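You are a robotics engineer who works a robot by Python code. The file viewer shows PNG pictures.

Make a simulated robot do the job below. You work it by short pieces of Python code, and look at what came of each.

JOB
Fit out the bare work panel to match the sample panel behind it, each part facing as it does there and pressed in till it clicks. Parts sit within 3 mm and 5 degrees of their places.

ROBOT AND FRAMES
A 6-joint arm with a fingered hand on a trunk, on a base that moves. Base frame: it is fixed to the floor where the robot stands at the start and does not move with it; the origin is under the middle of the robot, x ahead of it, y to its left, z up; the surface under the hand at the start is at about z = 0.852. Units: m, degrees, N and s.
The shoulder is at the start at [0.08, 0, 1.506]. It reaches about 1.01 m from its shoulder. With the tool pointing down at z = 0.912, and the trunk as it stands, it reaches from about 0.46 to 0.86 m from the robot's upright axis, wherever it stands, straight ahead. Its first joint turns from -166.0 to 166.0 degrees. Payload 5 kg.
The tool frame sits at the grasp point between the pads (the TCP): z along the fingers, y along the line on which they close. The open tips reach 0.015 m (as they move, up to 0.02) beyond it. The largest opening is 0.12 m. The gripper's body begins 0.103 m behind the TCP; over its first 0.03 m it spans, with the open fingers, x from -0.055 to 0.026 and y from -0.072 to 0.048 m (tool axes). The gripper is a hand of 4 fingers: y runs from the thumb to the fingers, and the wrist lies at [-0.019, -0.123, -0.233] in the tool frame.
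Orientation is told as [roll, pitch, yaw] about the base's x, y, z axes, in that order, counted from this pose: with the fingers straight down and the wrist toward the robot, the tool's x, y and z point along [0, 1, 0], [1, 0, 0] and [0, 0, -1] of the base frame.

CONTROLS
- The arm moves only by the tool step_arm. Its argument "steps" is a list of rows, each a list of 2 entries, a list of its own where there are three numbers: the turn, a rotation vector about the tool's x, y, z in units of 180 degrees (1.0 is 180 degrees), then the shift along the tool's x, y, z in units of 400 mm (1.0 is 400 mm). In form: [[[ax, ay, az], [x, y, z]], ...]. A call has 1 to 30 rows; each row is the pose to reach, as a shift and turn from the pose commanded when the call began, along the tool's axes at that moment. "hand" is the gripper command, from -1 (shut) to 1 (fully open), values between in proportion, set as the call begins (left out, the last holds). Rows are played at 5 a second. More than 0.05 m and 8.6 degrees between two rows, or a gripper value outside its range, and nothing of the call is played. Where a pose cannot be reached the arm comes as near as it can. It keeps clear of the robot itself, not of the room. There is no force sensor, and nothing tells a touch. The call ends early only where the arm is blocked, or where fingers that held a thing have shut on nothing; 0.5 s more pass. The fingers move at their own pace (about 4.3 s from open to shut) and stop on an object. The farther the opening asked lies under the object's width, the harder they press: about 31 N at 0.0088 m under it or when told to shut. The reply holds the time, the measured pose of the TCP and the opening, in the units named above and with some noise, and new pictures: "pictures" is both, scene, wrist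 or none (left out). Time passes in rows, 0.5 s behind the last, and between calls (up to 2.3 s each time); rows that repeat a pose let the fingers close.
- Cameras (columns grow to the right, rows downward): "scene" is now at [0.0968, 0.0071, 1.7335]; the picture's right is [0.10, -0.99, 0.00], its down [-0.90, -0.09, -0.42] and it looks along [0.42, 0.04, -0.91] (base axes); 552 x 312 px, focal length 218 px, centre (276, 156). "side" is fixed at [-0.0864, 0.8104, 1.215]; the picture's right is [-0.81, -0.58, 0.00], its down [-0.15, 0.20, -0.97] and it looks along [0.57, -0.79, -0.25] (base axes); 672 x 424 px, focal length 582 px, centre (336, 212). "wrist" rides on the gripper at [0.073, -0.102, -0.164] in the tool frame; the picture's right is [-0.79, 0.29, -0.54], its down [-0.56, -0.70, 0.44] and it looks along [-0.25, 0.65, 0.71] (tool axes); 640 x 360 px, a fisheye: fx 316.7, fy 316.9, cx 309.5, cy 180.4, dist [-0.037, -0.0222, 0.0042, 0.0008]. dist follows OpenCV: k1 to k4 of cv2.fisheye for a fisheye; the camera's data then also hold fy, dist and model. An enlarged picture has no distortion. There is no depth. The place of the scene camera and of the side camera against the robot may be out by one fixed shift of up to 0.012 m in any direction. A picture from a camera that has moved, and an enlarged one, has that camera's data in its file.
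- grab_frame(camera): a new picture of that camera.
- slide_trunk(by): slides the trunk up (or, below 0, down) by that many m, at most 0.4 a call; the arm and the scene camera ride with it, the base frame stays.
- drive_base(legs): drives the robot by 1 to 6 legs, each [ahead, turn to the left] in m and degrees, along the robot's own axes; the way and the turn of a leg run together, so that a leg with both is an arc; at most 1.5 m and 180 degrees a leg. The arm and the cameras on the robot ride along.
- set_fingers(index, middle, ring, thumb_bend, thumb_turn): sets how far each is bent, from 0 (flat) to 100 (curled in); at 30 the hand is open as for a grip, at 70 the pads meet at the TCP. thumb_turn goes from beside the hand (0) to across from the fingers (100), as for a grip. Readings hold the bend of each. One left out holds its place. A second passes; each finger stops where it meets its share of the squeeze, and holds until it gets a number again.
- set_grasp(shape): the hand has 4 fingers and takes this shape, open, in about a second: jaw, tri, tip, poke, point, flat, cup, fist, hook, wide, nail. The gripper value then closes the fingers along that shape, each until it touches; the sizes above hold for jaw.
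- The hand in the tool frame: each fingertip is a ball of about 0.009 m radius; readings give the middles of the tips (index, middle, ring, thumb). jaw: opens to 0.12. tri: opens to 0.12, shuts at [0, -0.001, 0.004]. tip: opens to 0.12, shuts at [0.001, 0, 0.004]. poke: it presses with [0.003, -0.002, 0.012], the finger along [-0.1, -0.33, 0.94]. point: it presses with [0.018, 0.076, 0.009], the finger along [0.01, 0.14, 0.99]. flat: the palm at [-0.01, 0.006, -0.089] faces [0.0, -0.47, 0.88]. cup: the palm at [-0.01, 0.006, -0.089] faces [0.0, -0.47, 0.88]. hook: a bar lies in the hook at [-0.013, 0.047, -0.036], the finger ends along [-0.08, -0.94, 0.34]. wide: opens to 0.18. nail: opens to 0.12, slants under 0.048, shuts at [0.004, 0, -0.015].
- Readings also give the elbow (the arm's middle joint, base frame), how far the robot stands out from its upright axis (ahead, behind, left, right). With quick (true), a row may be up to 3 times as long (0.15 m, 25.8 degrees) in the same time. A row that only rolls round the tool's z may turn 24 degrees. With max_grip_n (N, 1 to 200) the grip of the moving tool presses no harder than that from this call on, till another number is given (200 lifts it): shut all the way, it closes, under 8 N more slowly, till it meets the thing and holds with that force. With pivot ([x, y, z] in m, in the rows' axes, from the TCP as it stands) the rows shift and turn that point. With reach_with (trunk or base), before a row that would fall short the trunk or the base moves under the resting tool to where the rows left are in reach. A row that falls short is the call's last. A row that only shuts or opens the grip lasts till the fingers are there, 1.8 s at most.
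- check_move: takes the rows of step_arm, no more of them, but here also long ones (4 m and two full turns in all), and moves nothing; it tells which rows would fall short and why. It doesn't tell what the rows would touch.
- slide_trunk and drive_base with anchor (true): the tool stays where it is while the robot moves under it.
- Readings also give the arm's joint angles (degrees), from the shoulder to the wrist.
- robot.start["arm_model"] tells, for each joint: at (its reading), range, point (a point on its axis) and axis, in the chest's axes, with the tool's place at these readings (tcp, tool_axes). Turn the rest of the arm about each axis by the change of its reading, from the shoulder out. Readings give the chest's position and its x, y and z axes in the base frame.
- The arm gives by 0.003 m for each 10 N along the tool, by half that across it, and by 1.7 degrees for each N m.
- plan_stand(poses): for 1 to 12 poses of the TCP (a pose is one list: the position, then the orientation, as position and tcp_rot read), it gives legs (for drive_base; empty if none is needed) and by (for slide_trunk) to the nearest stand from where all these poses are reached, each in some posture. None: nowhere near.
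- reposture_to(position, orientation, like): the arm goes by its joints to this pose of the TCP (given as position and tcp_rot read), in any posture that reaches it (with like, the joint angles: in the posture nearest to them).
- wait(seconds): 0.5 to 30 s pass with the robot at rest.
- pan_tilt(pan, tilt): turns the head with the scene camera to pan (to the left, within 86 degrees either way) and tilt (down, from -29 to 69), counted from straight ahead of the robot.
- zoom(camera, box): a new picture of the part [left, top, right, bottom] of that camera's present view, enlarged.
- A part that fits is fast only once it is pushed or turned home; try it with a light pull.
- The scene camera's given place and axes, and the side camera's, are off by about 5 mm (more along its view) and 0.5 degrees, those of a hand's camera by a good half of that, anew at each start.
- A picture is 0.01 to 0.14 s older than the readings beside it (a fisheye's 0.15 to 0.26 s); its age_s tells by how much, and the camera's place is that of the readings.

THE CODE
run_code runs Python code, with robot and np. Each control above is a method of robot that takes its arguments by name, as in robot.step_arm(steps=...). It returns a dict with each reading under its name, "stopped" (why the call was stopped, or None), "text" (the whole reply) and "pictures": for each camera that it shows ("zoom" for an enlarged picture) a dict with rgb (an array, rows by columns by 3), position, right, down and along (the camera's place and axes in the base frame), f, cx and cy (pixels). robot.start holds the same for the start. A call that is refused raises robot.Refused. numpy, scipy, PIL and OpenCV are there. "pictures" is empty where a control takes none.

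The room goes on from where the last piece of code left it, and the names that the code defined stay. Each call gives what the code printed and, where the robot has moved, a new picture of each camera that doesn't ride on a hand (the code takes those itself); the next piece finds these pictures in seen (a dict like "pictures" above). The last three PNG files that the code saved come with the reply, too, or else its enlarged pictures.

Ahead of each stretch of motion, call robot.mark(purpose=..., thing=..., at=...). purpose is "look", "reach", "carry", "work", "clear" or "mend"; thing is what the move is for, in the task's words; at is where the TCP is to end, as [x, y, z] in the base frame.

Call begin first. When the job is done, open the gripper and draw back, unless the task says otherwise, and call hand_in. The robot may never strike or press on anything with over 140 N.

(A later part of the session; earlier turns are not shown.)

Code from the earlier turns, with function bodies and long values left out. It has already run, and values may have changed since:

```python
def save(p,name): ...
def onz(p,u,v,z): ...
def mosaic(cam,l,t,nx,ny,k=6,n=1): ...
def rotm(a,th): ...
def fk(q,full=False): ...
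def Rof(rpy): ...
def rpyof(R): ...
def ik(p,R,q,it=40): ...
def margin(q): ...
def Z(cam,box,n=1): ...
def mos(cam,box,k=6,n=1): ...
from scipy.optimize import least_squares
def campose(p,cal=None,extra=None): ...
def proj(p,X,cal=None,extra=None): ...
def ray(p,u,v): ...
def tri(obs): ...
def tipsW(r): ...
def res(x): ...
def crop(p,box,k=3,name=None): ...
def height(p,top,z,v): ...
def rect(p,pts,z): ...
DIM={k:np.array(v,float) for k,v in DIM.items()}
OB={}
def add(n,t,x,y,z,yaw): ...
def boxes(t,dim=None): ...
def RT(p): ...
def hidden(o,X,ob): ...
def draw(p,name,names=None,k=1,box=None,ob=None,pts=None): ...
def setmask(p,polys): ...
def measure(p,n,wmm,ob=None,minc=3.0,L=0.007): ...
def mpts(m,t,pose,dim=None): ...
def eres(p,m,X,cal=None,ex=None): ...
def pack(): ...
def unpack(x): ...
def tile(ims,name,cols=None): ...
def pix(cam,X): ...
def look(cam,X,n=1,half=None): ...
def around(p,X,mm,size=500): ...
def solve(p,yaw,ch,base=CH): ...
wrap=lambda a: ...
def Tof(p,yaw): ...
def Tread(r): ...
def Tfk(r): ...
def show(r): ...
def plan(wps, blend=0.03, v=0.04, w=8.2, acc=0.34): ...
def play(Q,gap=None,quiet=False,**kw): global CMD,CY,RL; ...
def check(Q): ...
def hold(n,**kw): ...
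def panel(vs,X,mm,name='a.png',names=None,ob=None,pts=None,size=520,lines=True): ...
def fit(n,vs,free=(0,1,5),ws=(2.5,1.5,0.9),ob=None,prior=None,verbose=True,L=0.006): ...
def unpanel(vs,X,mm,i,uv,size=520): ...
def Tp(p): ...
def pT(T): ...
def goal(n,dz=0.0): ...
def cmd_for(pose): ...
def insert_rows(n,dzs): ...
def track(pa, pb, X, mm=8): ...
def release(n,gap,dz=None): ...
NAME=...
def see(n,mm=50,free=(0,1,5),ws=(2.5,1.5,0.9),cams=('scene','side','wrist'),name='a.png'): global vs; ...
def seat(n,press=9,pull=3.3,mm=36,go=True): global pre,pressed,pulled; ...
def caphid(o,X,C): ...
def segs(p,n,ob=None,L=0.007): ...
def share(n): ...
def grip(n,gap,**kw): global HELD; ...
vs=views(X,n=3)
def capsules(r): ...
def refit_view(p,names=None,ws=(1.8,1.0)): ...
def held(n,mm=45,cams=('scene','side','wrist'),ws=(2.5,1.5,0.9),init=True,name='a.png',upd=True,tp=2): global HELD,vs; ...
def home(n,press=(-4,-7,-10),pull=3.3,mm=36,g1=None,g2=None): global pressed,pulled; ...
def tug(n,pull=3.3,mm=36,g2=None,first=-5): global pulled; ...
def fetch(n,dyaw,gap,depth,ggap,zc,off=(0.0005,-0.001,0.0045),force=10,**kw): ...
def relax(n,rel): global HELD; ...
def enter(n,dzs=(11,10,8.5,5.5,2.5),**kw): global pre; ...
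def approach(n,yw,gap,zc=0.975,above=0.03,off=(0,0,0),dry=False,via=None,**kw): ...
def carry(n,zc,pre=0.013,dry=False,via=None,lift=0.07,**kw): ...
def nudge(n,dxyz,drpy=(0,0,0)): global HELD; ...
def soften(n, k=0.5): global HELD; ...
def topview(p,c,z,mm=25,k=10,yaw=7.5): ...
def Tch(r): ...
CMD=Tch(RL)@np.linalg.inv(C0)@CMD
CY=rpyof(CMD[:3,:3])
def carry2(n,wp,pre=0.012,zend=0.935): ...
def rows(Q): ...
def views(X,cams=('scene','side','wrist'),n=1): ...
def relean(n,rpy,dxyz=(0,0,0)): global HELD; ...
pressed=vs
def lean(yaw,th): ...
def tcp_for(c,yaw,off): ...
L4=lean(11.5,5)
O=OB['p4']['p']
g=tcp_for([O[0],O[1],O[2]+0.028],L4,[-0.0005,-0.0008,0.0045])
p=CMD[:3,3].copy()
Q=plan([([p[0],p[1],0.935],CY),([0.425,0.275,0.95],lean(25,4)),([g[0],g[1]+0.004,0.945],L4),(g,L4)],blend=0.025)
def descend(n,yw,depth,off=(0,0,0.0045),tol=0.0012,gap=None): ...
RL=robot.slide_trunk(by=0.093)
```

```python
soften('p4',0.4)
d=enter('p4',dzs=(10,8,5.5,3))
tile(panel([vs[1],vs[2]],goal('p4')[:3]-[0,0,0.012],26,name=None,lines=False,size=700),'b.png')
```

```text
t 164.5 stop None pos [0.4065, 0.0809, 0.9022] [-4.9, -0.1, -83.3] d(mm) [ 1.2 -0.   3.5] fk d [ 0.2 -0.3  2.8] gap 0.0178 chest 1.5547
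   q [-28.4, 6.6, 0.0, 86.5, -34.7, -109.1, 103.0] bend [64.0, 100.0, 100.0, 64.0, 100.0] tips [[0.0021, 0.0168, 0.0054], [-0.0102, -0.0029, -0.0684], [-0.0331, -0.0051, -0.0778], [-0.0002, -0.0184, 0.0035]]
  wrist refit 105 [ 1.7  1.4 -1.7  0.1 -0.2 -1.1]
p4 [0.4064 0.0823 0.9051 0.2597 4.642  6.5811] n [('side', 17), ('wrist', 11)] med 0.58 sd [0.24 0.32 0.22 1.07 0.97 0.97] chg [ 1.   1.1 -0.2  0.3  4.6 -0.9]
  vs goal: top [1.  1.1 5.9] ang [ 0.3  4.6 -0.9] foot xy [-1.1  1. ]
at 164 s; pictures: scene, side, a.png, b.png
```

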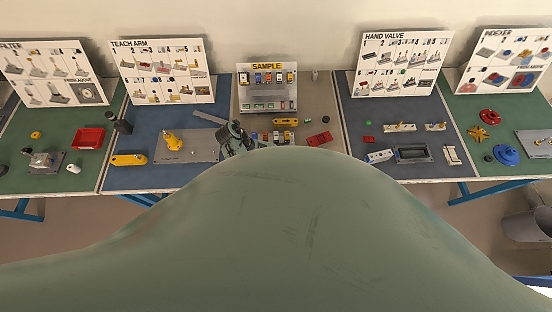

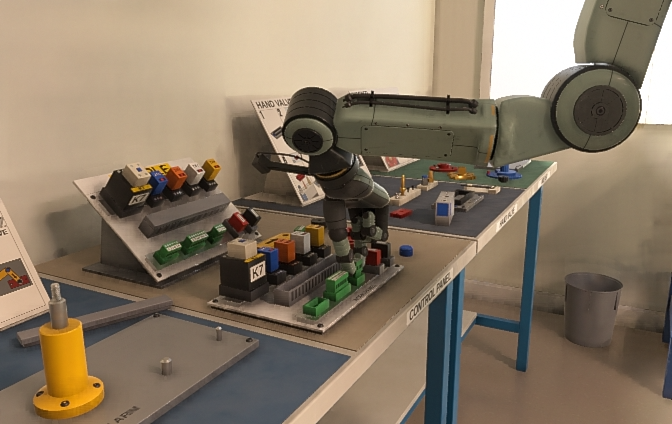

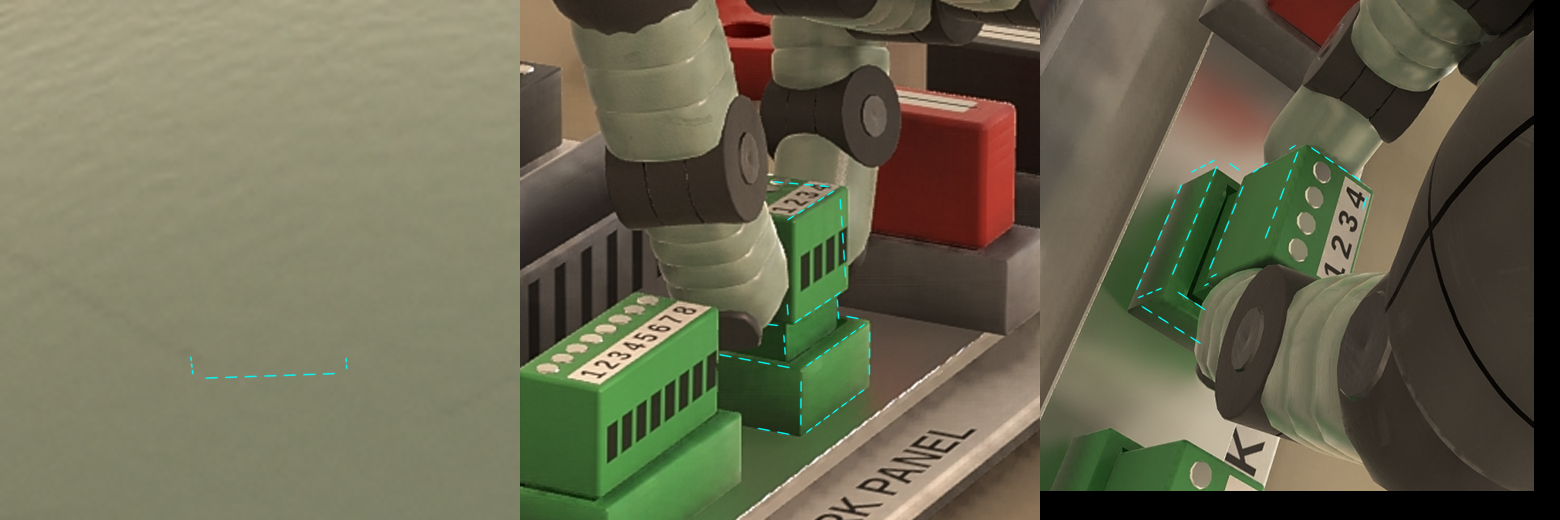

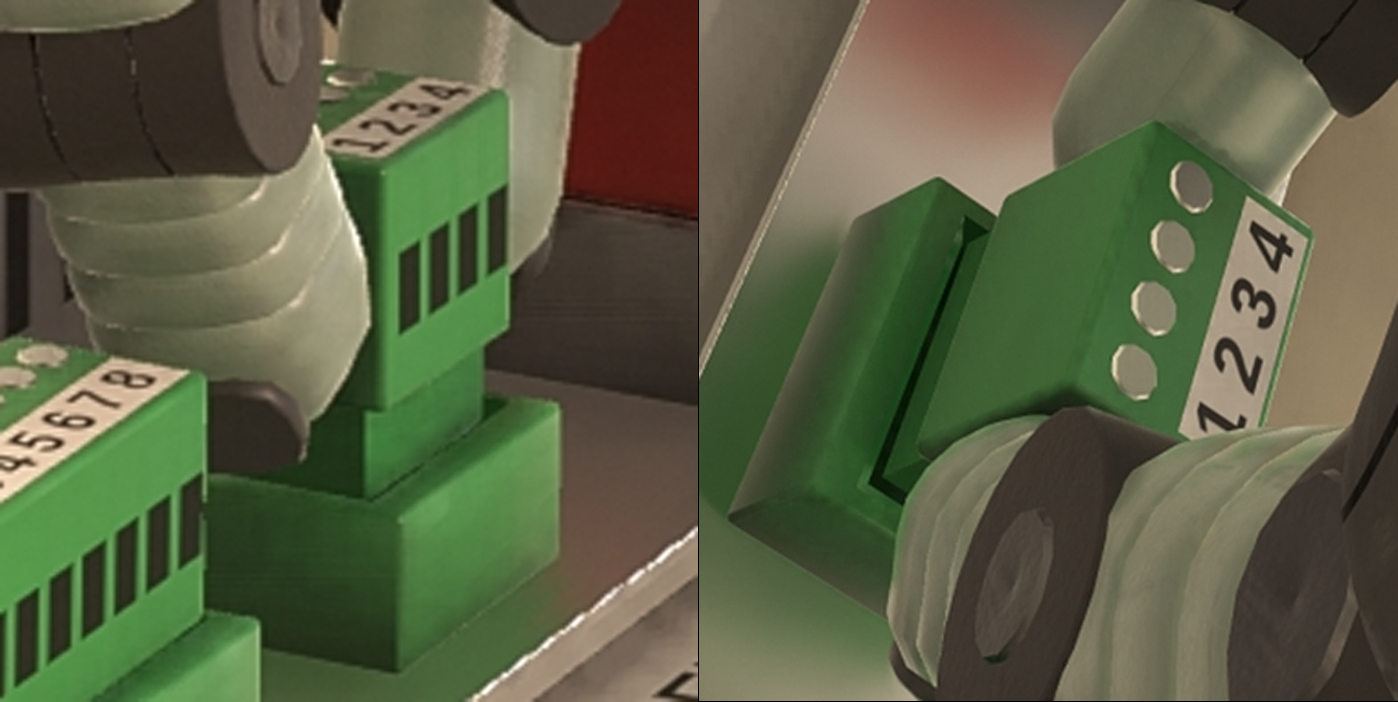

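```python
def press(n,dzs,g1):
    global pressed
    robot.mark(purpose='work',thing=NAME[n],at=cmd_for(goal(n))[0].tolist())
    play(insert_rows(n,dzs),max_grip_n=g1); OB[n]['p']=goal(n); held(n,init=False,upd=False,mm=38); pressed=vs
    tile(panel([vs[1],vs[2]],goal(n)[:3]-[0,0,0.012],26,name=None,lines=False,size=700),'b.png')
nudge('p4',[-0.3,0,0])
press('p4',(2,-0.5,-3,-5.5,-8,-10),18)
```

```text
t 165.9 stop None pos [0.4053, 0.0807, 0.8942] [-4.4, -0.4, -83.4] d(mm) [ 0.3 -0.2  8.5] fk d [-1.6 -0.7  9.5] gap 0.0178 chest 1.5554
   q [-28.6, 6.7, 0.0, 85.0, -34.6, -108.0, 104.3] bend [65.0, 100.0, 100.0, 64.0, 100.0] tips [[0.0031, 0.0164, 0.0053], [-0.0102, -0.0029, -0.0684], [-0.0331, -0.0051, -0.0778], [-0.0002, -0.0184, 0.0035]]
  wrist refit 124 [ 0.6  1.7 -0.1  0.3 -0.8  0.1]
p4 [ 0.4061  0.0812  0.8993 -0.4703  4.401   9.025 ] n [('side', 13), ('wrist', 11)] med 0.35 sd [0.13 0.29 0.16 1.11 1.   0.78] chg [ 0.7 -0.   0.1 -0.5  4.4  1.5]
  vs goal: top [ 0.7 -0.   0.1] ang [-0.5  4.4  1.5] foot xy [-1.2 -0.5]
at 166 s; pictures: scene, side, a.png, b.png
```

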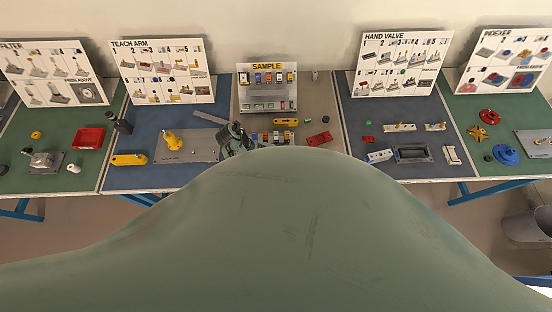

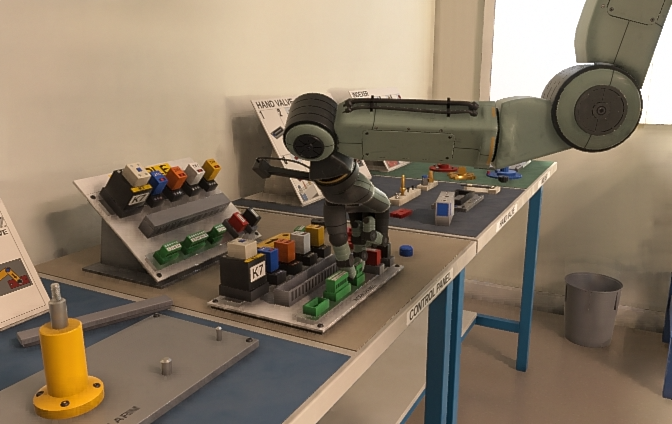

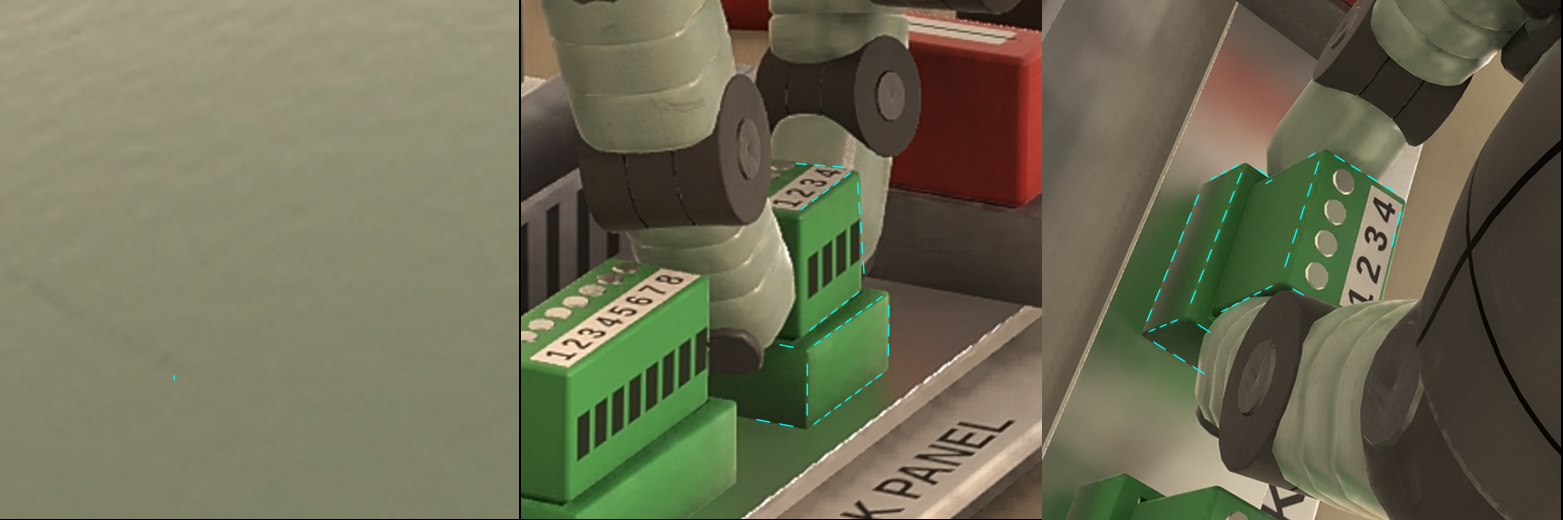

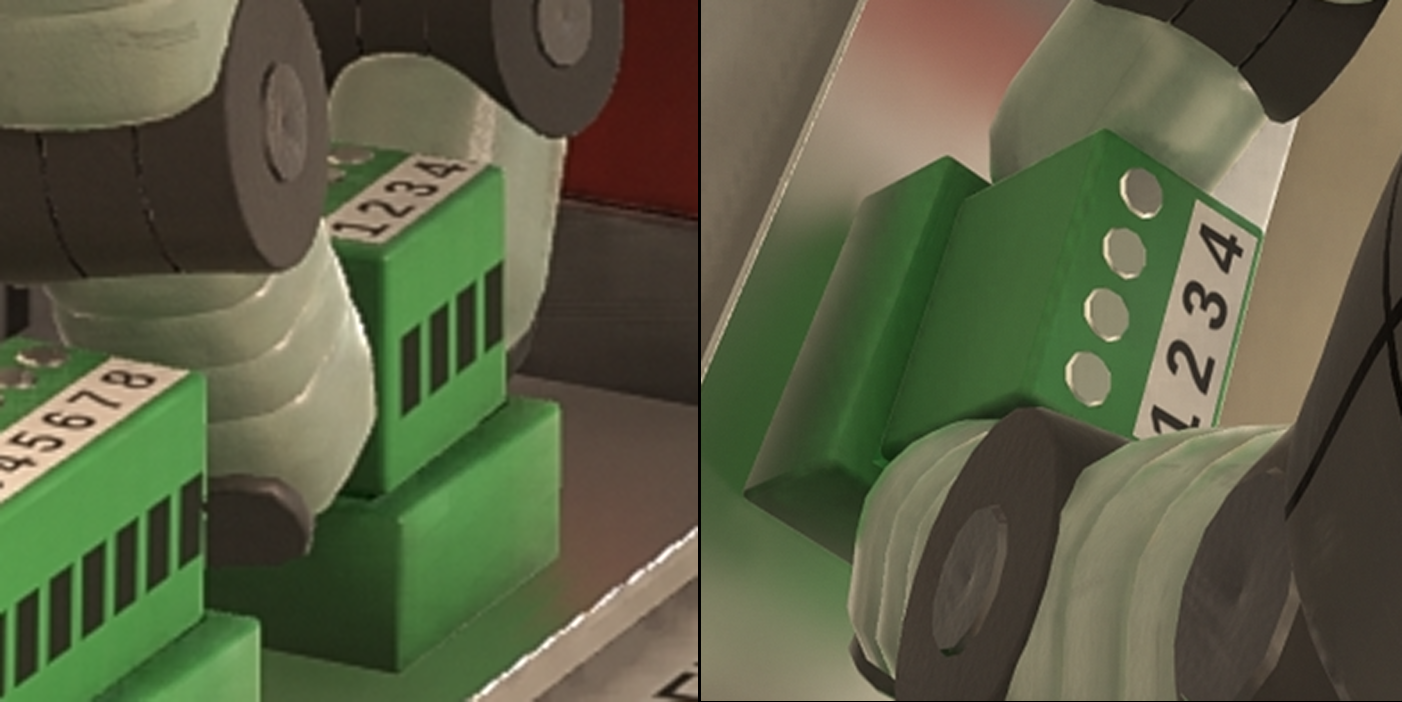

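```python
nudge('p4',[0,0,0],[0,0,-2]); OB['p4']['p']=goal('p4')
tug('p4',pull=2.5,mm=26,g2=9,first=-5)
im=topview(vs[2],goal('p4'),0.8993); im[:,250]=[0,255,255]; im[250]=[0,255,255]; tile([im],'c.png')
```

```text
t 167.0 stop None pos [0.4068, 0.0816, 0.8961] [-4.8, -0.6, -85.2] d(mm) [ 1.8  0.7 -2.1] fk d [ 0.8 -2.1 -2. ] gap 0.0155 chest 1.5534
   q [-28.4, 7.1, 0.0, 85.2, -34.3, -109.6, 105.3] bend [64.0, 100.0, 100.0, 64.0, 100.0] tips [[0.0019, 0.0163, 0.0054], [-0.0102, -0.0029, -0.0684], [-0.0331, -0.0051, -0.0778], [-0.0011, -0.0187, 0.0039]]
  wrist refit 116 [ 2.7  1.  -0.5  0.4 -0.2 -1.1]
p4 [ 0.4056  0.0819  0.8994 -0.7341  4.2047  8.1506] n [('side', 15), ('wrist', 6)] med 0.18 sd [0.18 0.24 0.16 1.01 0.7  0.76] chg [ 0.2  0.7  0.2 -0.7  4.2  0.7]
  vs goal: top [0.2 0.7 0.2] ang [-0.7  4.2  0.7] foot xy [-1.6  0.1]
   top back press [ 2.1  -2.5   0.77] pull [-1.1  -2.5   0.99]
   top left press [0.1  5.   0.88] pull [0.1  0.   0.96]
   low left press [2.6  5.   0.74] pull [-0.2  -2.2   0.89]
   top mid press [-0.3   5.    0.82] pull [0.3  0.   0.83]
at 167 s; pictures: scene, side, a.png, b.png, c.png
```

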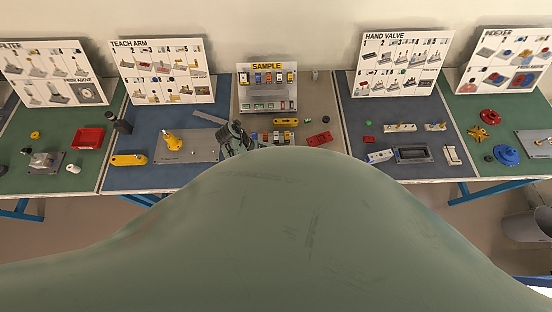

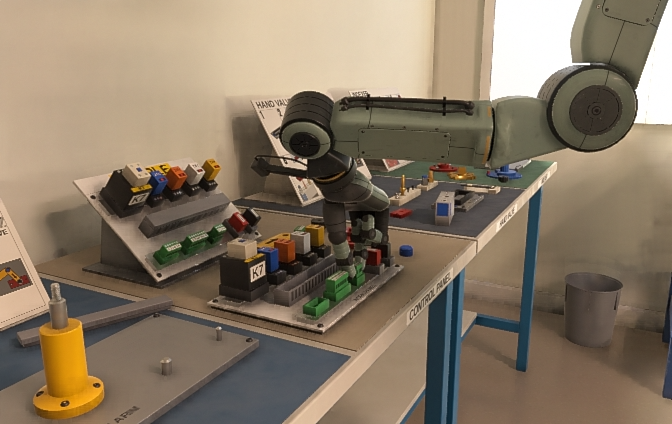

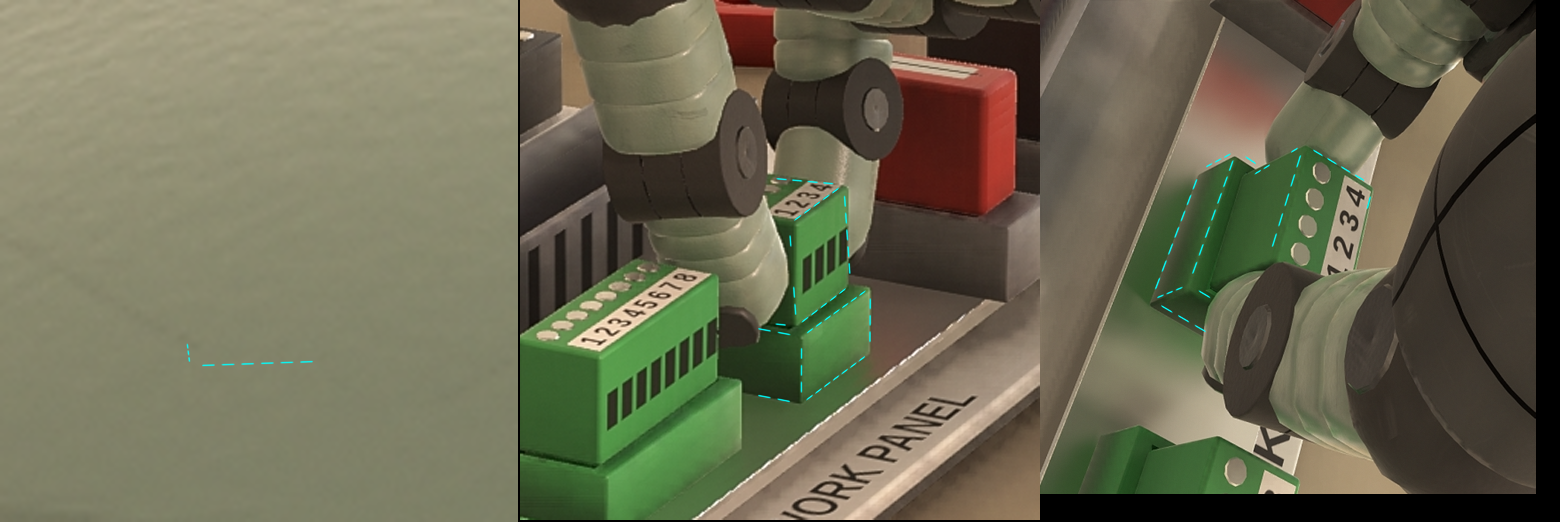

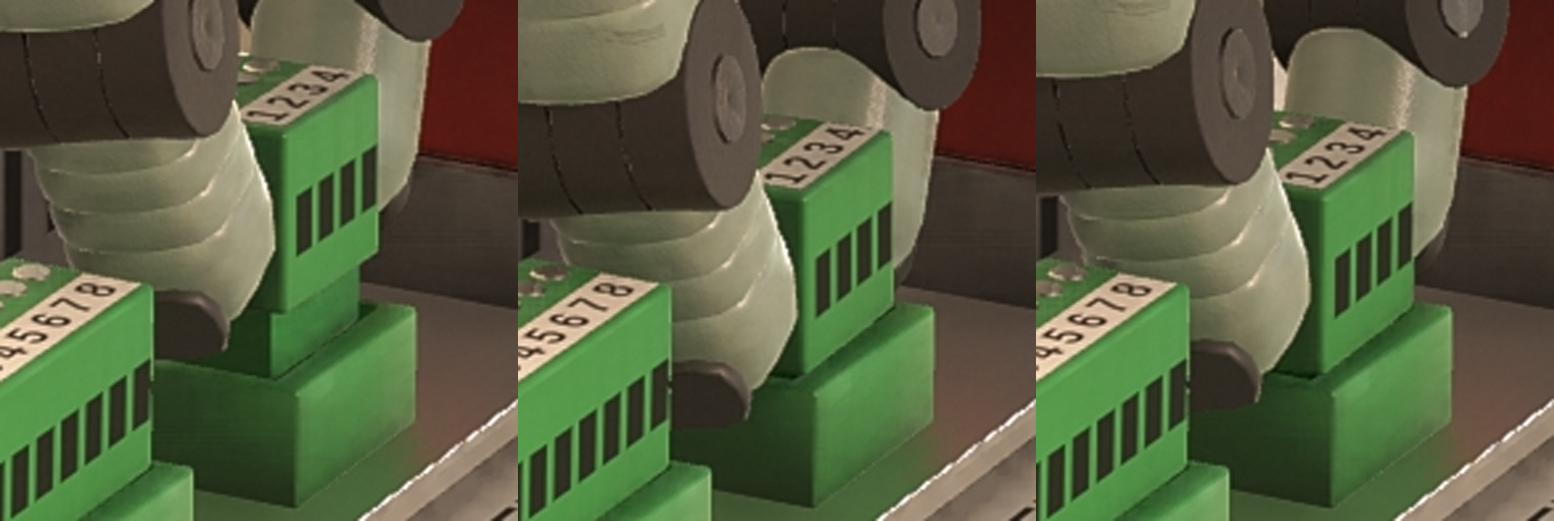

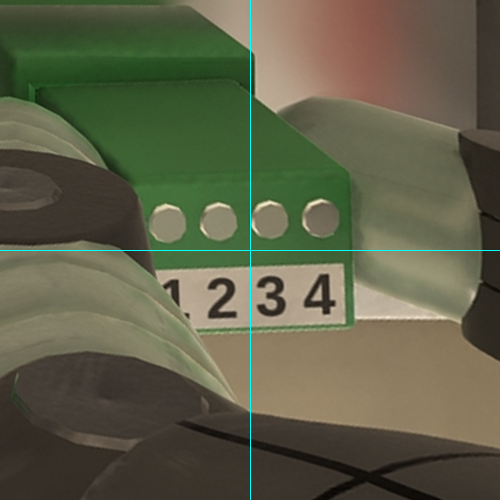

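```python
OB['p4']['p']=goal('p4')
release('p4',0.026); show(RL)
p=CMD[:3,3].copy()
Q=plan([([p[0],p[1],0.932],[-2,0,-84]),([p[0]+0.025,p[1]-0.015,0.96],-64)],blend=0.015)
if 'every row' in check(Q)['text']:
    play(Q,max_grip_n=200)
    robot.mark(purpose='reach',thing=NAME['p6'],at=(OB['p6']['p'][:3]-[0,0,0.003]).tolist())
    RL=robot.set_grasp(shape='tri')
    O=OB['p6']['p'].copy(); g=np.array([O[0],O[1],O[2]+0.03])
    Q=plan([([g[0],g[1],0.955],O[5]),(g,O[5])],blend=0.025)
    if 'every row' in check(Q)['text']: play(Q,gap=0.032); see('p6')
```

```text
t 168.5 stop None pos [0.4068, 0.0811, 0.898] [-4.6, -0.4, -85.4] d(mm) [ 1.8  0.2 -0.2] fk d [-0.1 -0.7  0.4] gap 0.025 chest 1.5539
   q [-28.4, 7.1, 0.0, 85.5, -34.3, -109.8, 105.1] bend [60.0, 95.0, 96.0, 61.0, 100.0] tips [[0.0013, 0.0218, 0.0051], [-0.011, -0.0063, -0.0582], [-0.0331, -0.0084, -0.0673], [-0.0001, -0.0238, 0.0046]]
check: 6 rows; every row is in reach
fingertips at the last pose, as now bent (base frame): [[0.441, 0.046, 0.955], [0.418, 0.066, 1.019], [0.398, 0.058, 1.027], [0.42, 0.087, 0.956]]
t 170.1 stop None pos [0.431, 0.0654, 0.9619] [0.2, 0.4, -63.9] d(mm) [ 1.  -0.5  1.9] fk d [ 0.9 -1.3  0.7] gap 0.0247 chest 1.5539
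   q [-25.7, 0.4, 0.0, 104.0, -37.5, -101.0, 81.1] bend [60.0, 93.0, 95.0, 61.0, 100.0] tips [[0.0013, 0.0218, 0.0051], [-0.0108, -0.0054, -0.0565], [-0.0332, -0.0076, -0.0649], [-0.0007, -0.0229, 0.0039]]
check: 14 rows; every row is in reach
fingertips at the last pose, as now bent (base frame): [[0.713, -0.054, 0.902], [0.726, -0.073, 0.903], [0.666, -0.123, 0.973], [0.597, -0.117, 0.906]]
t 174.4 stop None pos [0.6596, -0.09, 0.9069] [0.1, 0.0, 23.5] d(mm) [ 1.  -0.2 -1.1] fk d [-0.1  0.7 -0.7] gap 0.0303 chest 1.5539
   q [16.2, 28.1, 0.0, 56.1, 27.3, -57.3, -49.1] bend [59.0, 60.0, 95.0, 60.0, 100.0] tips [[0.0105, 0.0246, 0.005], [-0.0121, 0.0249, 0.004], [-0.0332, -0.0076, -0.0649], [-0.0001, -0.0265, 0.0048]]
p6 [ 0.6587 -0.0899  0.878   0.      0.     24.0385] n [('scene', 20), ('side', 14), ('wrist', 20)] med 0.36 sd [0.14 0.13 0.72] chg [ 0.1 -0.1  0.   0.   0.   0.7]
  tips in part frame (mm) [[25.4, 9.8, 23.9], [25.5, -12.8, 24.9], [-25.8, -0.3, 24.1]]
at 174 s; pictures: scene, side, a.png
```

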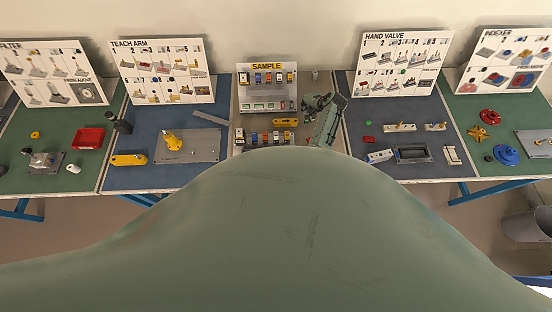

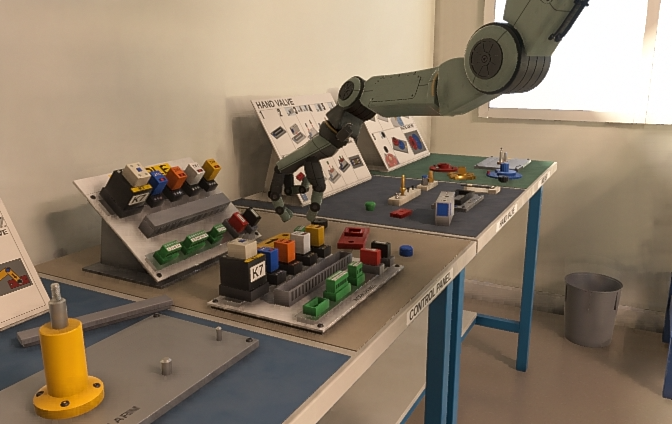

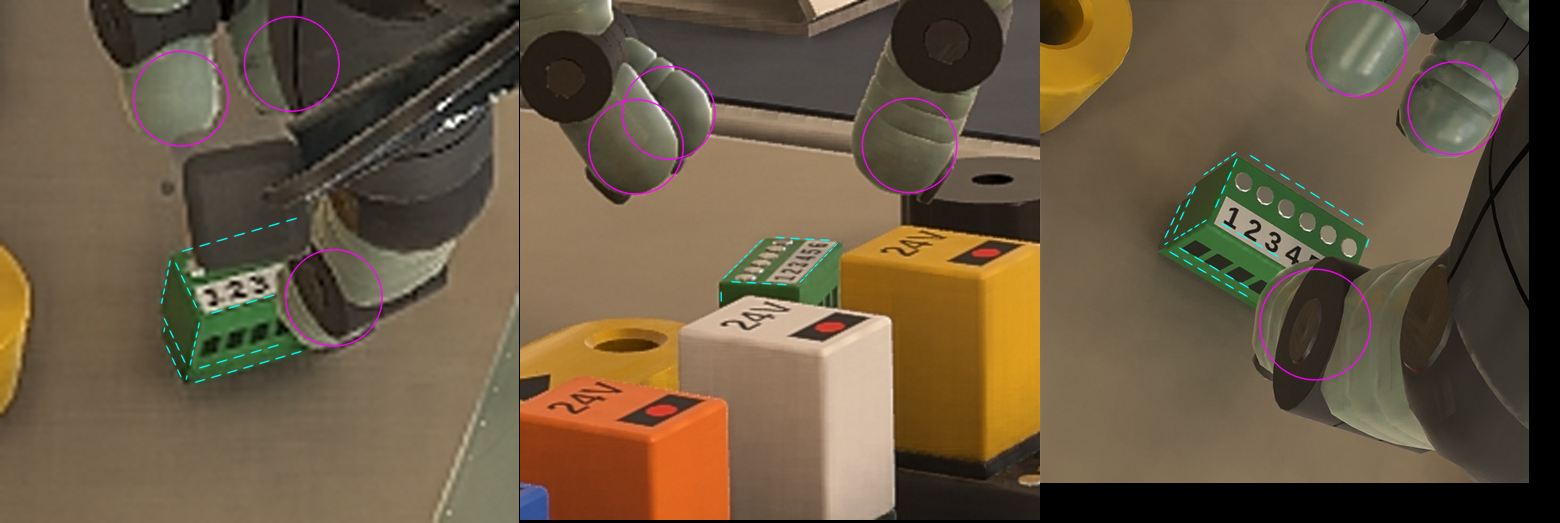

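```python
OB['p6']['p']=O.copy()
if descend('p6',23.4,0.0065,off=(-0.0005,-0.0003,0.0045)):
    grip('p6',0.002)
    e,ey=cmd_for(goal('p6',0.012)); p=CMD[:3,3].copy()
    Q=plan([([p[0],p[1],0.962],CY),([0.46,0.135,0.96],ey),([e[0],e[1],0.935],ey),(e,ey),(e-[0,0,0.025],ey)],blend=0.025); check(Q)
```

```text
t 175.6 stop None pos [0.6592, -0.0877, 0.8759] [0.2, 0.0, 23.5] d(mm) [ 0.5  1.5 -0.1] fk d [-0.3  0.2 -0.6] gap 0.0303 chest 1.5539
   q [16.2, 29.9, 0.0, 47.5, 29.6, -51.3, -53.0] bend [59.0, 60.0, 95.0, 60.0, 100.0] tips [[0.0105, 0.0246, 0.005], [-0.0121, 0.0249, 0.004], [-0.0332, -0.0076, -0.0649], [-0.0001, -0.0265, 0.0048]]
p6 [ 0.6586 -0.0895  0.878   0.      0.     23.4892] n [('scene', 15), ('side', 14), ('wrist', 25)] med 0.38 sd [0.21 0.24 1.29] chg [-0.1  0.3  0.   0.   0.   0.2]
  tips in part frame (mm) [[25.9, 11.9, -7.1], [26.2, -10.7, -6.1], [-25.2, 1.3, -6.9]]
  inlier share 0.59 37
t 177.1 stop None pos [0.6591, -0.0878, 0.876] [0.2, 0.0, 23.5] d(mm) [0.4 1.4 0. ] fk d [0.2 0.  0.2] gap 0.0101 chest 1.5539
   q [16.2, 29.9, 0.0, 47.6, 29.6, -51.3, -53.0] bend [66.0, 67.0, 98.0, 67.0, 100.0] tips [[0.0113, 0.0145, 0.005], [-0.0116, 0.0147, 0.0041], [-0.0328, -0.008, -0.0707], [-0.0001, -0.0142, 0.0029]]
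p6 [ 0.6585 -0.0881  0.878   0.      0.     26.9562] n [('scene', 9), ('side', 6), ('wrist', 11)] med 0.55 sd [0.24 0.18 1.41] chg [-0.1  1.4  0.   0.   0.   3.5]
  tips in part frame (mm) [[15.9, 10.4, -6.9], [14.7, -12.5, -6.1], [-13.5, 0.7, -4.9]]
check: 16 rows; every row is in reach
fingertips at the last pose, as now bent (base frame): [[0.403, 0.214, 0.88], [0.405, 0.192, 0.881], [0.384, 0.168, 0.956], [0.375, 0.201, 0.882]]
at 177 s; pictures: scene, side, a.png
```

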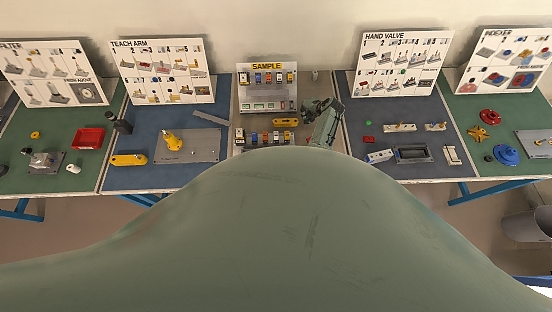

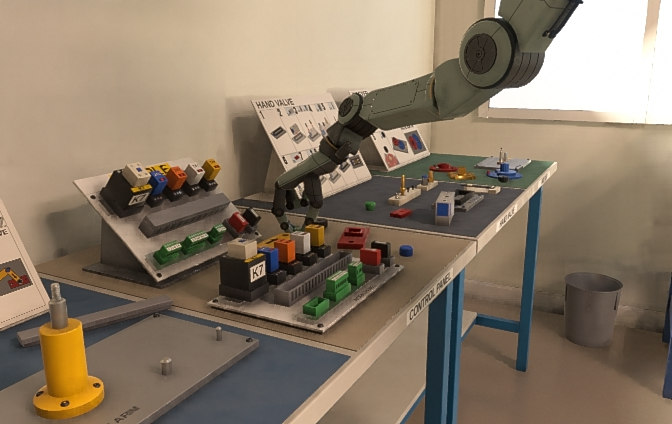

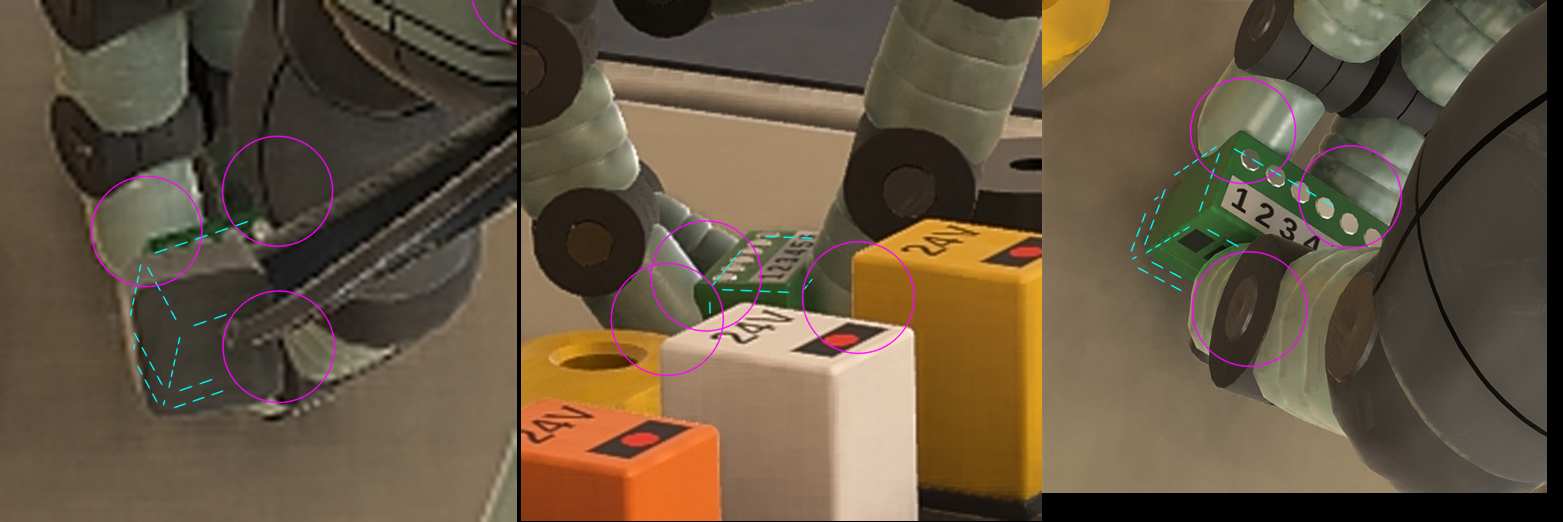

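```python
OB['p6']['p']=np.array([0.6598,-0.0892,0.8785,0,0,23.5]); HELD=np.linalg.inv(CMD)@Tp(OB['p6']['p'])
if carry2('p6',[0.962,(0.455,0.125,0.958,0.8)],zend=0.937,pre=0.0125):
    held('p6',tp=4,mm=38,ws=(3.5,2.5,1.5,0.9))
    tile(panel([vs[1],vs[2]],goal('p6')[:3]-[0,0,0.006],30,name=None,lines=False,size=700),'b.png')
```

```text
[0.3881 0.2036 0.9092] [0.  0.  7.4]
check: 16 rows; every row is in reach
fingertips at the last pose, as now bent (base frame): [[0.402, 0.216, 0.905], [0.405, 0.194, 0.906], [0.385, 0.169, 0.981], [0.374, 0.201, 0.907]]
t 180.8 stop None pos [0.3889, 0.2039, 0.9093] [0.3, -0.1, 7.5] d(mm) [0.8 0.3 0.1] fk d [-1.  -0.6  0.7] gap 0.0102 chest 1.5539
   q [-33.5, -11.1, 0.0, 106.8, -17.1, -62.4, 29.5] bend [66.0, 67.0, 100.0, 67.0, 100.0] tips [[0.0113, 0.0145, 0.005], [-0.0115, 0.0149, 0.0035], [-0.0329, -0.0051, -0.0783], [-0.0001, -0.0142, 0.0029]]
  wrist refit 53 [ 0.9  0.3 17.5  0.6 -0.8 -0.2]
p6 [ 0.3884  0.2031  0.9127  4.2457  0.6077 13.4292] n [('side', 27), ('wrist', 16)] med 0.52 sd [0.42 0.26 0.24 0.66 0.96 0.95] chg [-0.8 -0.2  1.   4.2  0.6  5.9]
  vs goal: top [-0.8 -0.2 13.5] ang [4.2 0.6 5.9] foot xy [-1.5  1.6]
at 181 s; pictures: scene, side, a.png, b.png
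```

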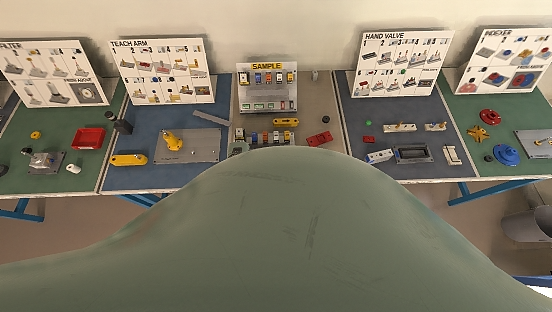

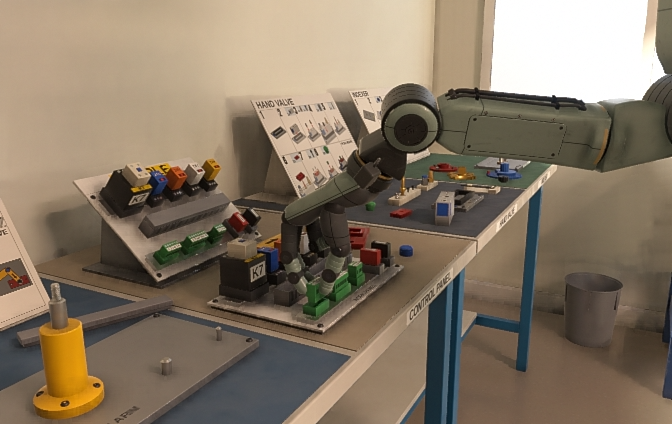

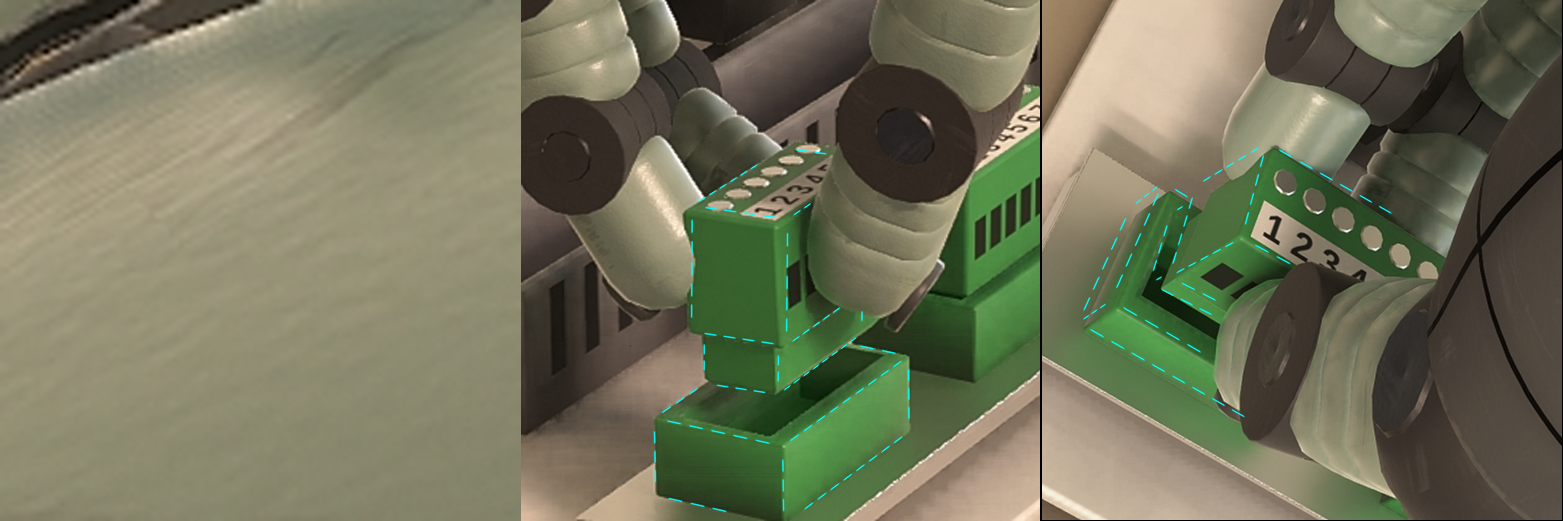

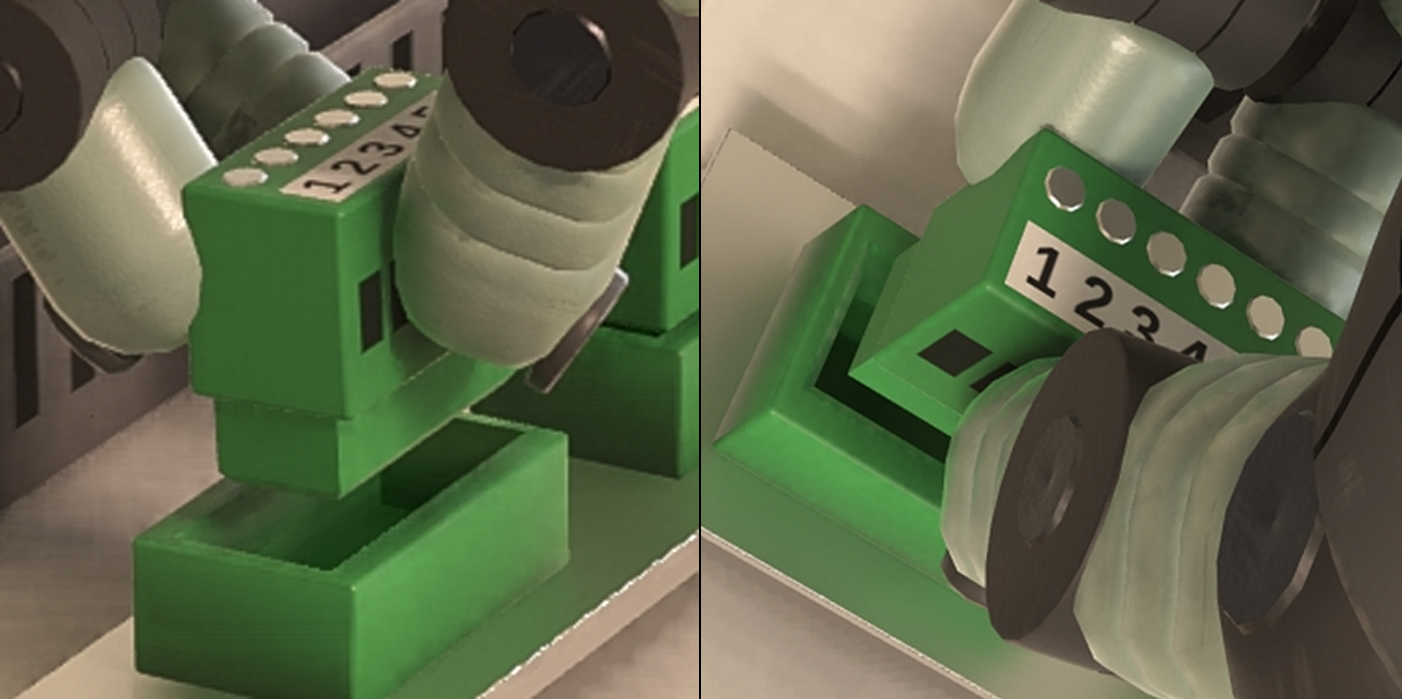

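```python
Xc=goal('p6')[:3]-[0,0,0.006]; sv=[vs[1],vs[2]]
def up(i,uv):
    b,k=around(sv[i],Xc,30,700); w0=crop(sv[0],*around(sv[0],Xc,30,700))['rgb'].shape[1]; w1=crop(sv[1],*around(sv[1],Xc,30,700))['rgb'].shape[1]
    return (max(int(b[0]),0)+(uv[0]-i*max(w0,w1))/k, max(int(b[1]),0)+uv[1]/k)
dots=[(3.1,v,0.3) for v in (12.7,7.62,2.54,-2.54,-7.62,-12.7)]
A=[(0,l,uv) for l,uv in zip(dots,[(246,177),(276,157),(307,137),(337,118),(367,99),(396,80)])]+[(1,l,uv) for l,uv in zip(dots,[(1065,188),(1117,220),(1167,253),(1216,286),(1266,318)])]
A+=[(0,(7.4,15.8,-0.2),(185,186)),(0,(-7.4,15.8,-0.2),(338,207)),(0,(7.4,15.8,-18.3),(193,393)),(0,(-7.4,15.8,-18.3),(350,420)),(0,(-5.8,15,-26),(341,497)),(0,(5.8,15,-26),(219,476)),(1,(7.4,15.8,-0.2),(1046,125)),(1,(-7.4,15.8,-0.2),(988,284)),(1,(-7.4,15.8,-18.3),(850,373)),(1,(7.4,15.8,-18.3),(932,210))]
Bs=[(0,(10.7,18.6,0),(135,540)),(0,(-10.7,18.6,0),(353,585)),(0,(-10.7,-18.6,0),(568,434)),(1,(10.7,18.6,0),(864,205)),(1,(-10.7,18.6,0),(772,410)),(1,(-10.7,18.6,-12.1),(716,442)),(1,(10.7,18.6,-12.1),(805,247))]
A=[(i,np.array(l)/1000,up(i,uv)) for i,l,uv in A]; Bs=[(i,np.array(l)/1000,up(i,uv)) for i,l,uv in Bs]
def f(x):
    T=Tp(goal('p6')+np.r_[x[:3],x[3:6]*1000]); S=Tp(OB['s6']['p']+np.r_[x[12:14],0,0,0,0]); ex=[np.zeros(6),x[6:12]]
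    return np.concatenate([(proj(sv[i],(T@np.r_[l,1])[:3],None,ex[i])-uv)/(1+i) for i,l,uv in A]+[(proj(sv[i],(S@np.r_[l,1])[:3],None,ex[i])-uv)/(1+i) for i,l,uv in Bs]+[x[6:9]/0.002,x[9:12]/0.0008,x[12:14]/0.0004])
s_=least_squares(f,np.r_[0,0,0.0125,np.zeros(11)],x_scale=0.001); print((s_.x*1000).round(2),np.sqrt(np.mean(s_.fun**2)))
OB['p6']['p']=goal('p6')+np.r_[s_.x[:3],s_.x[3:6]*1000]; vs[2]['ex']=s_.x[6:12]; OB['s6']['p'][:2]+=s_.x[12:14]
HELD=np.linalg.inv(CMD)@Tp(OB['p6']['p']); print(cmd_for(goal('p6')))
panel(sv,Xc,30,names=['p6','s6'],size=700);
```

```text
[-1.59  1.15 14.22  0.54  2.67  0.78  2.54 -0.76  0.23 -1.32 -1.76  1.83 -0.06 -0.07] 1.2533895519671965
(array([0.3899, 0.2024, 0.895 ]), array([-0.5013, -2.6764,  6.6441]))
at 181 s; pictures: a.png
```

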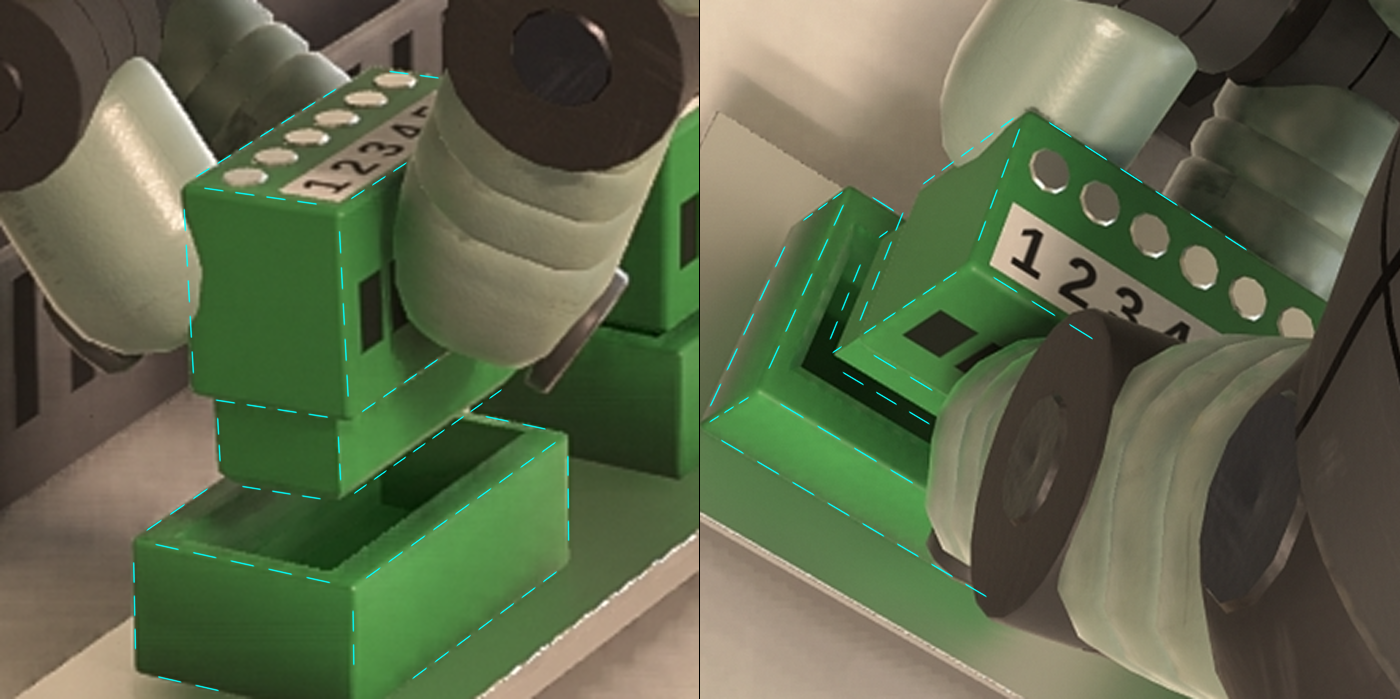

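```python
DIM['p6'][3:5]=[11.2,28.5]; soften('p6',0.8)
if 'every row' in check(insert_rows('p6',[11,3,-13]))['text']:
    d=enter('p6',dzs=(12,10.5,8.5,5.5,2.5))
    tile(panel([vs[1],vs[2]],goal('p6')[:3]-[0,0,0.012],28,name=None,lines=False,size=700),'b.png')
```

```text
check: 3 rows; every row is in reach
fingertips at the last pose, as now bent (base frame): [[0.404, 0.215, 0.879], [0.407, 0.192, 0.88], [0.386, 0.169, 0.961], [0.376, 0.2, 0.879]]
t 182.1 stop None pos [0.389, 0.2037, 0.9038] [-0.2, -2.4, 7.1] d(mm) [-1.   1.3  6.3] fk d [-0.3  0.6  5.8] gap 0.0104 chest 1.5543
   q [-34.4, -11.7, 0.0, 105.3, -19.9, -59.2, 32.2] bend [67.0, 67.0, 100.0, 67.0, 100.0] tips [[0.0114, 0.0138, 0.0043], [-0.0115, 0.0149, 0.0035], [-0.0329, -0.0051, -0.0783], [-0.0001, -0.0142, 0.0029]]
  wrist refit 83 [-0.4  0.7 -3.2 -0.3 -0.2 -0.3]
p6 [0.39   0.2023 0.9068 0.004  0.2822 6.1688] n [('side', 17), ('wrist', 12)] med 0.3 sd [0.36 0.27 0.27 0.68 0.7  0.9 ] chg [ 0.9 -0.9 -0.9  0.   0.3 -1.3]
  vs goal: top [ 0.9 -0.9  7.6] ang [ 0.   0.3 -1.3] foot xy [ 0.8 -0.9]
at 182 s; pictures: scene, side, a.png, b.png
```

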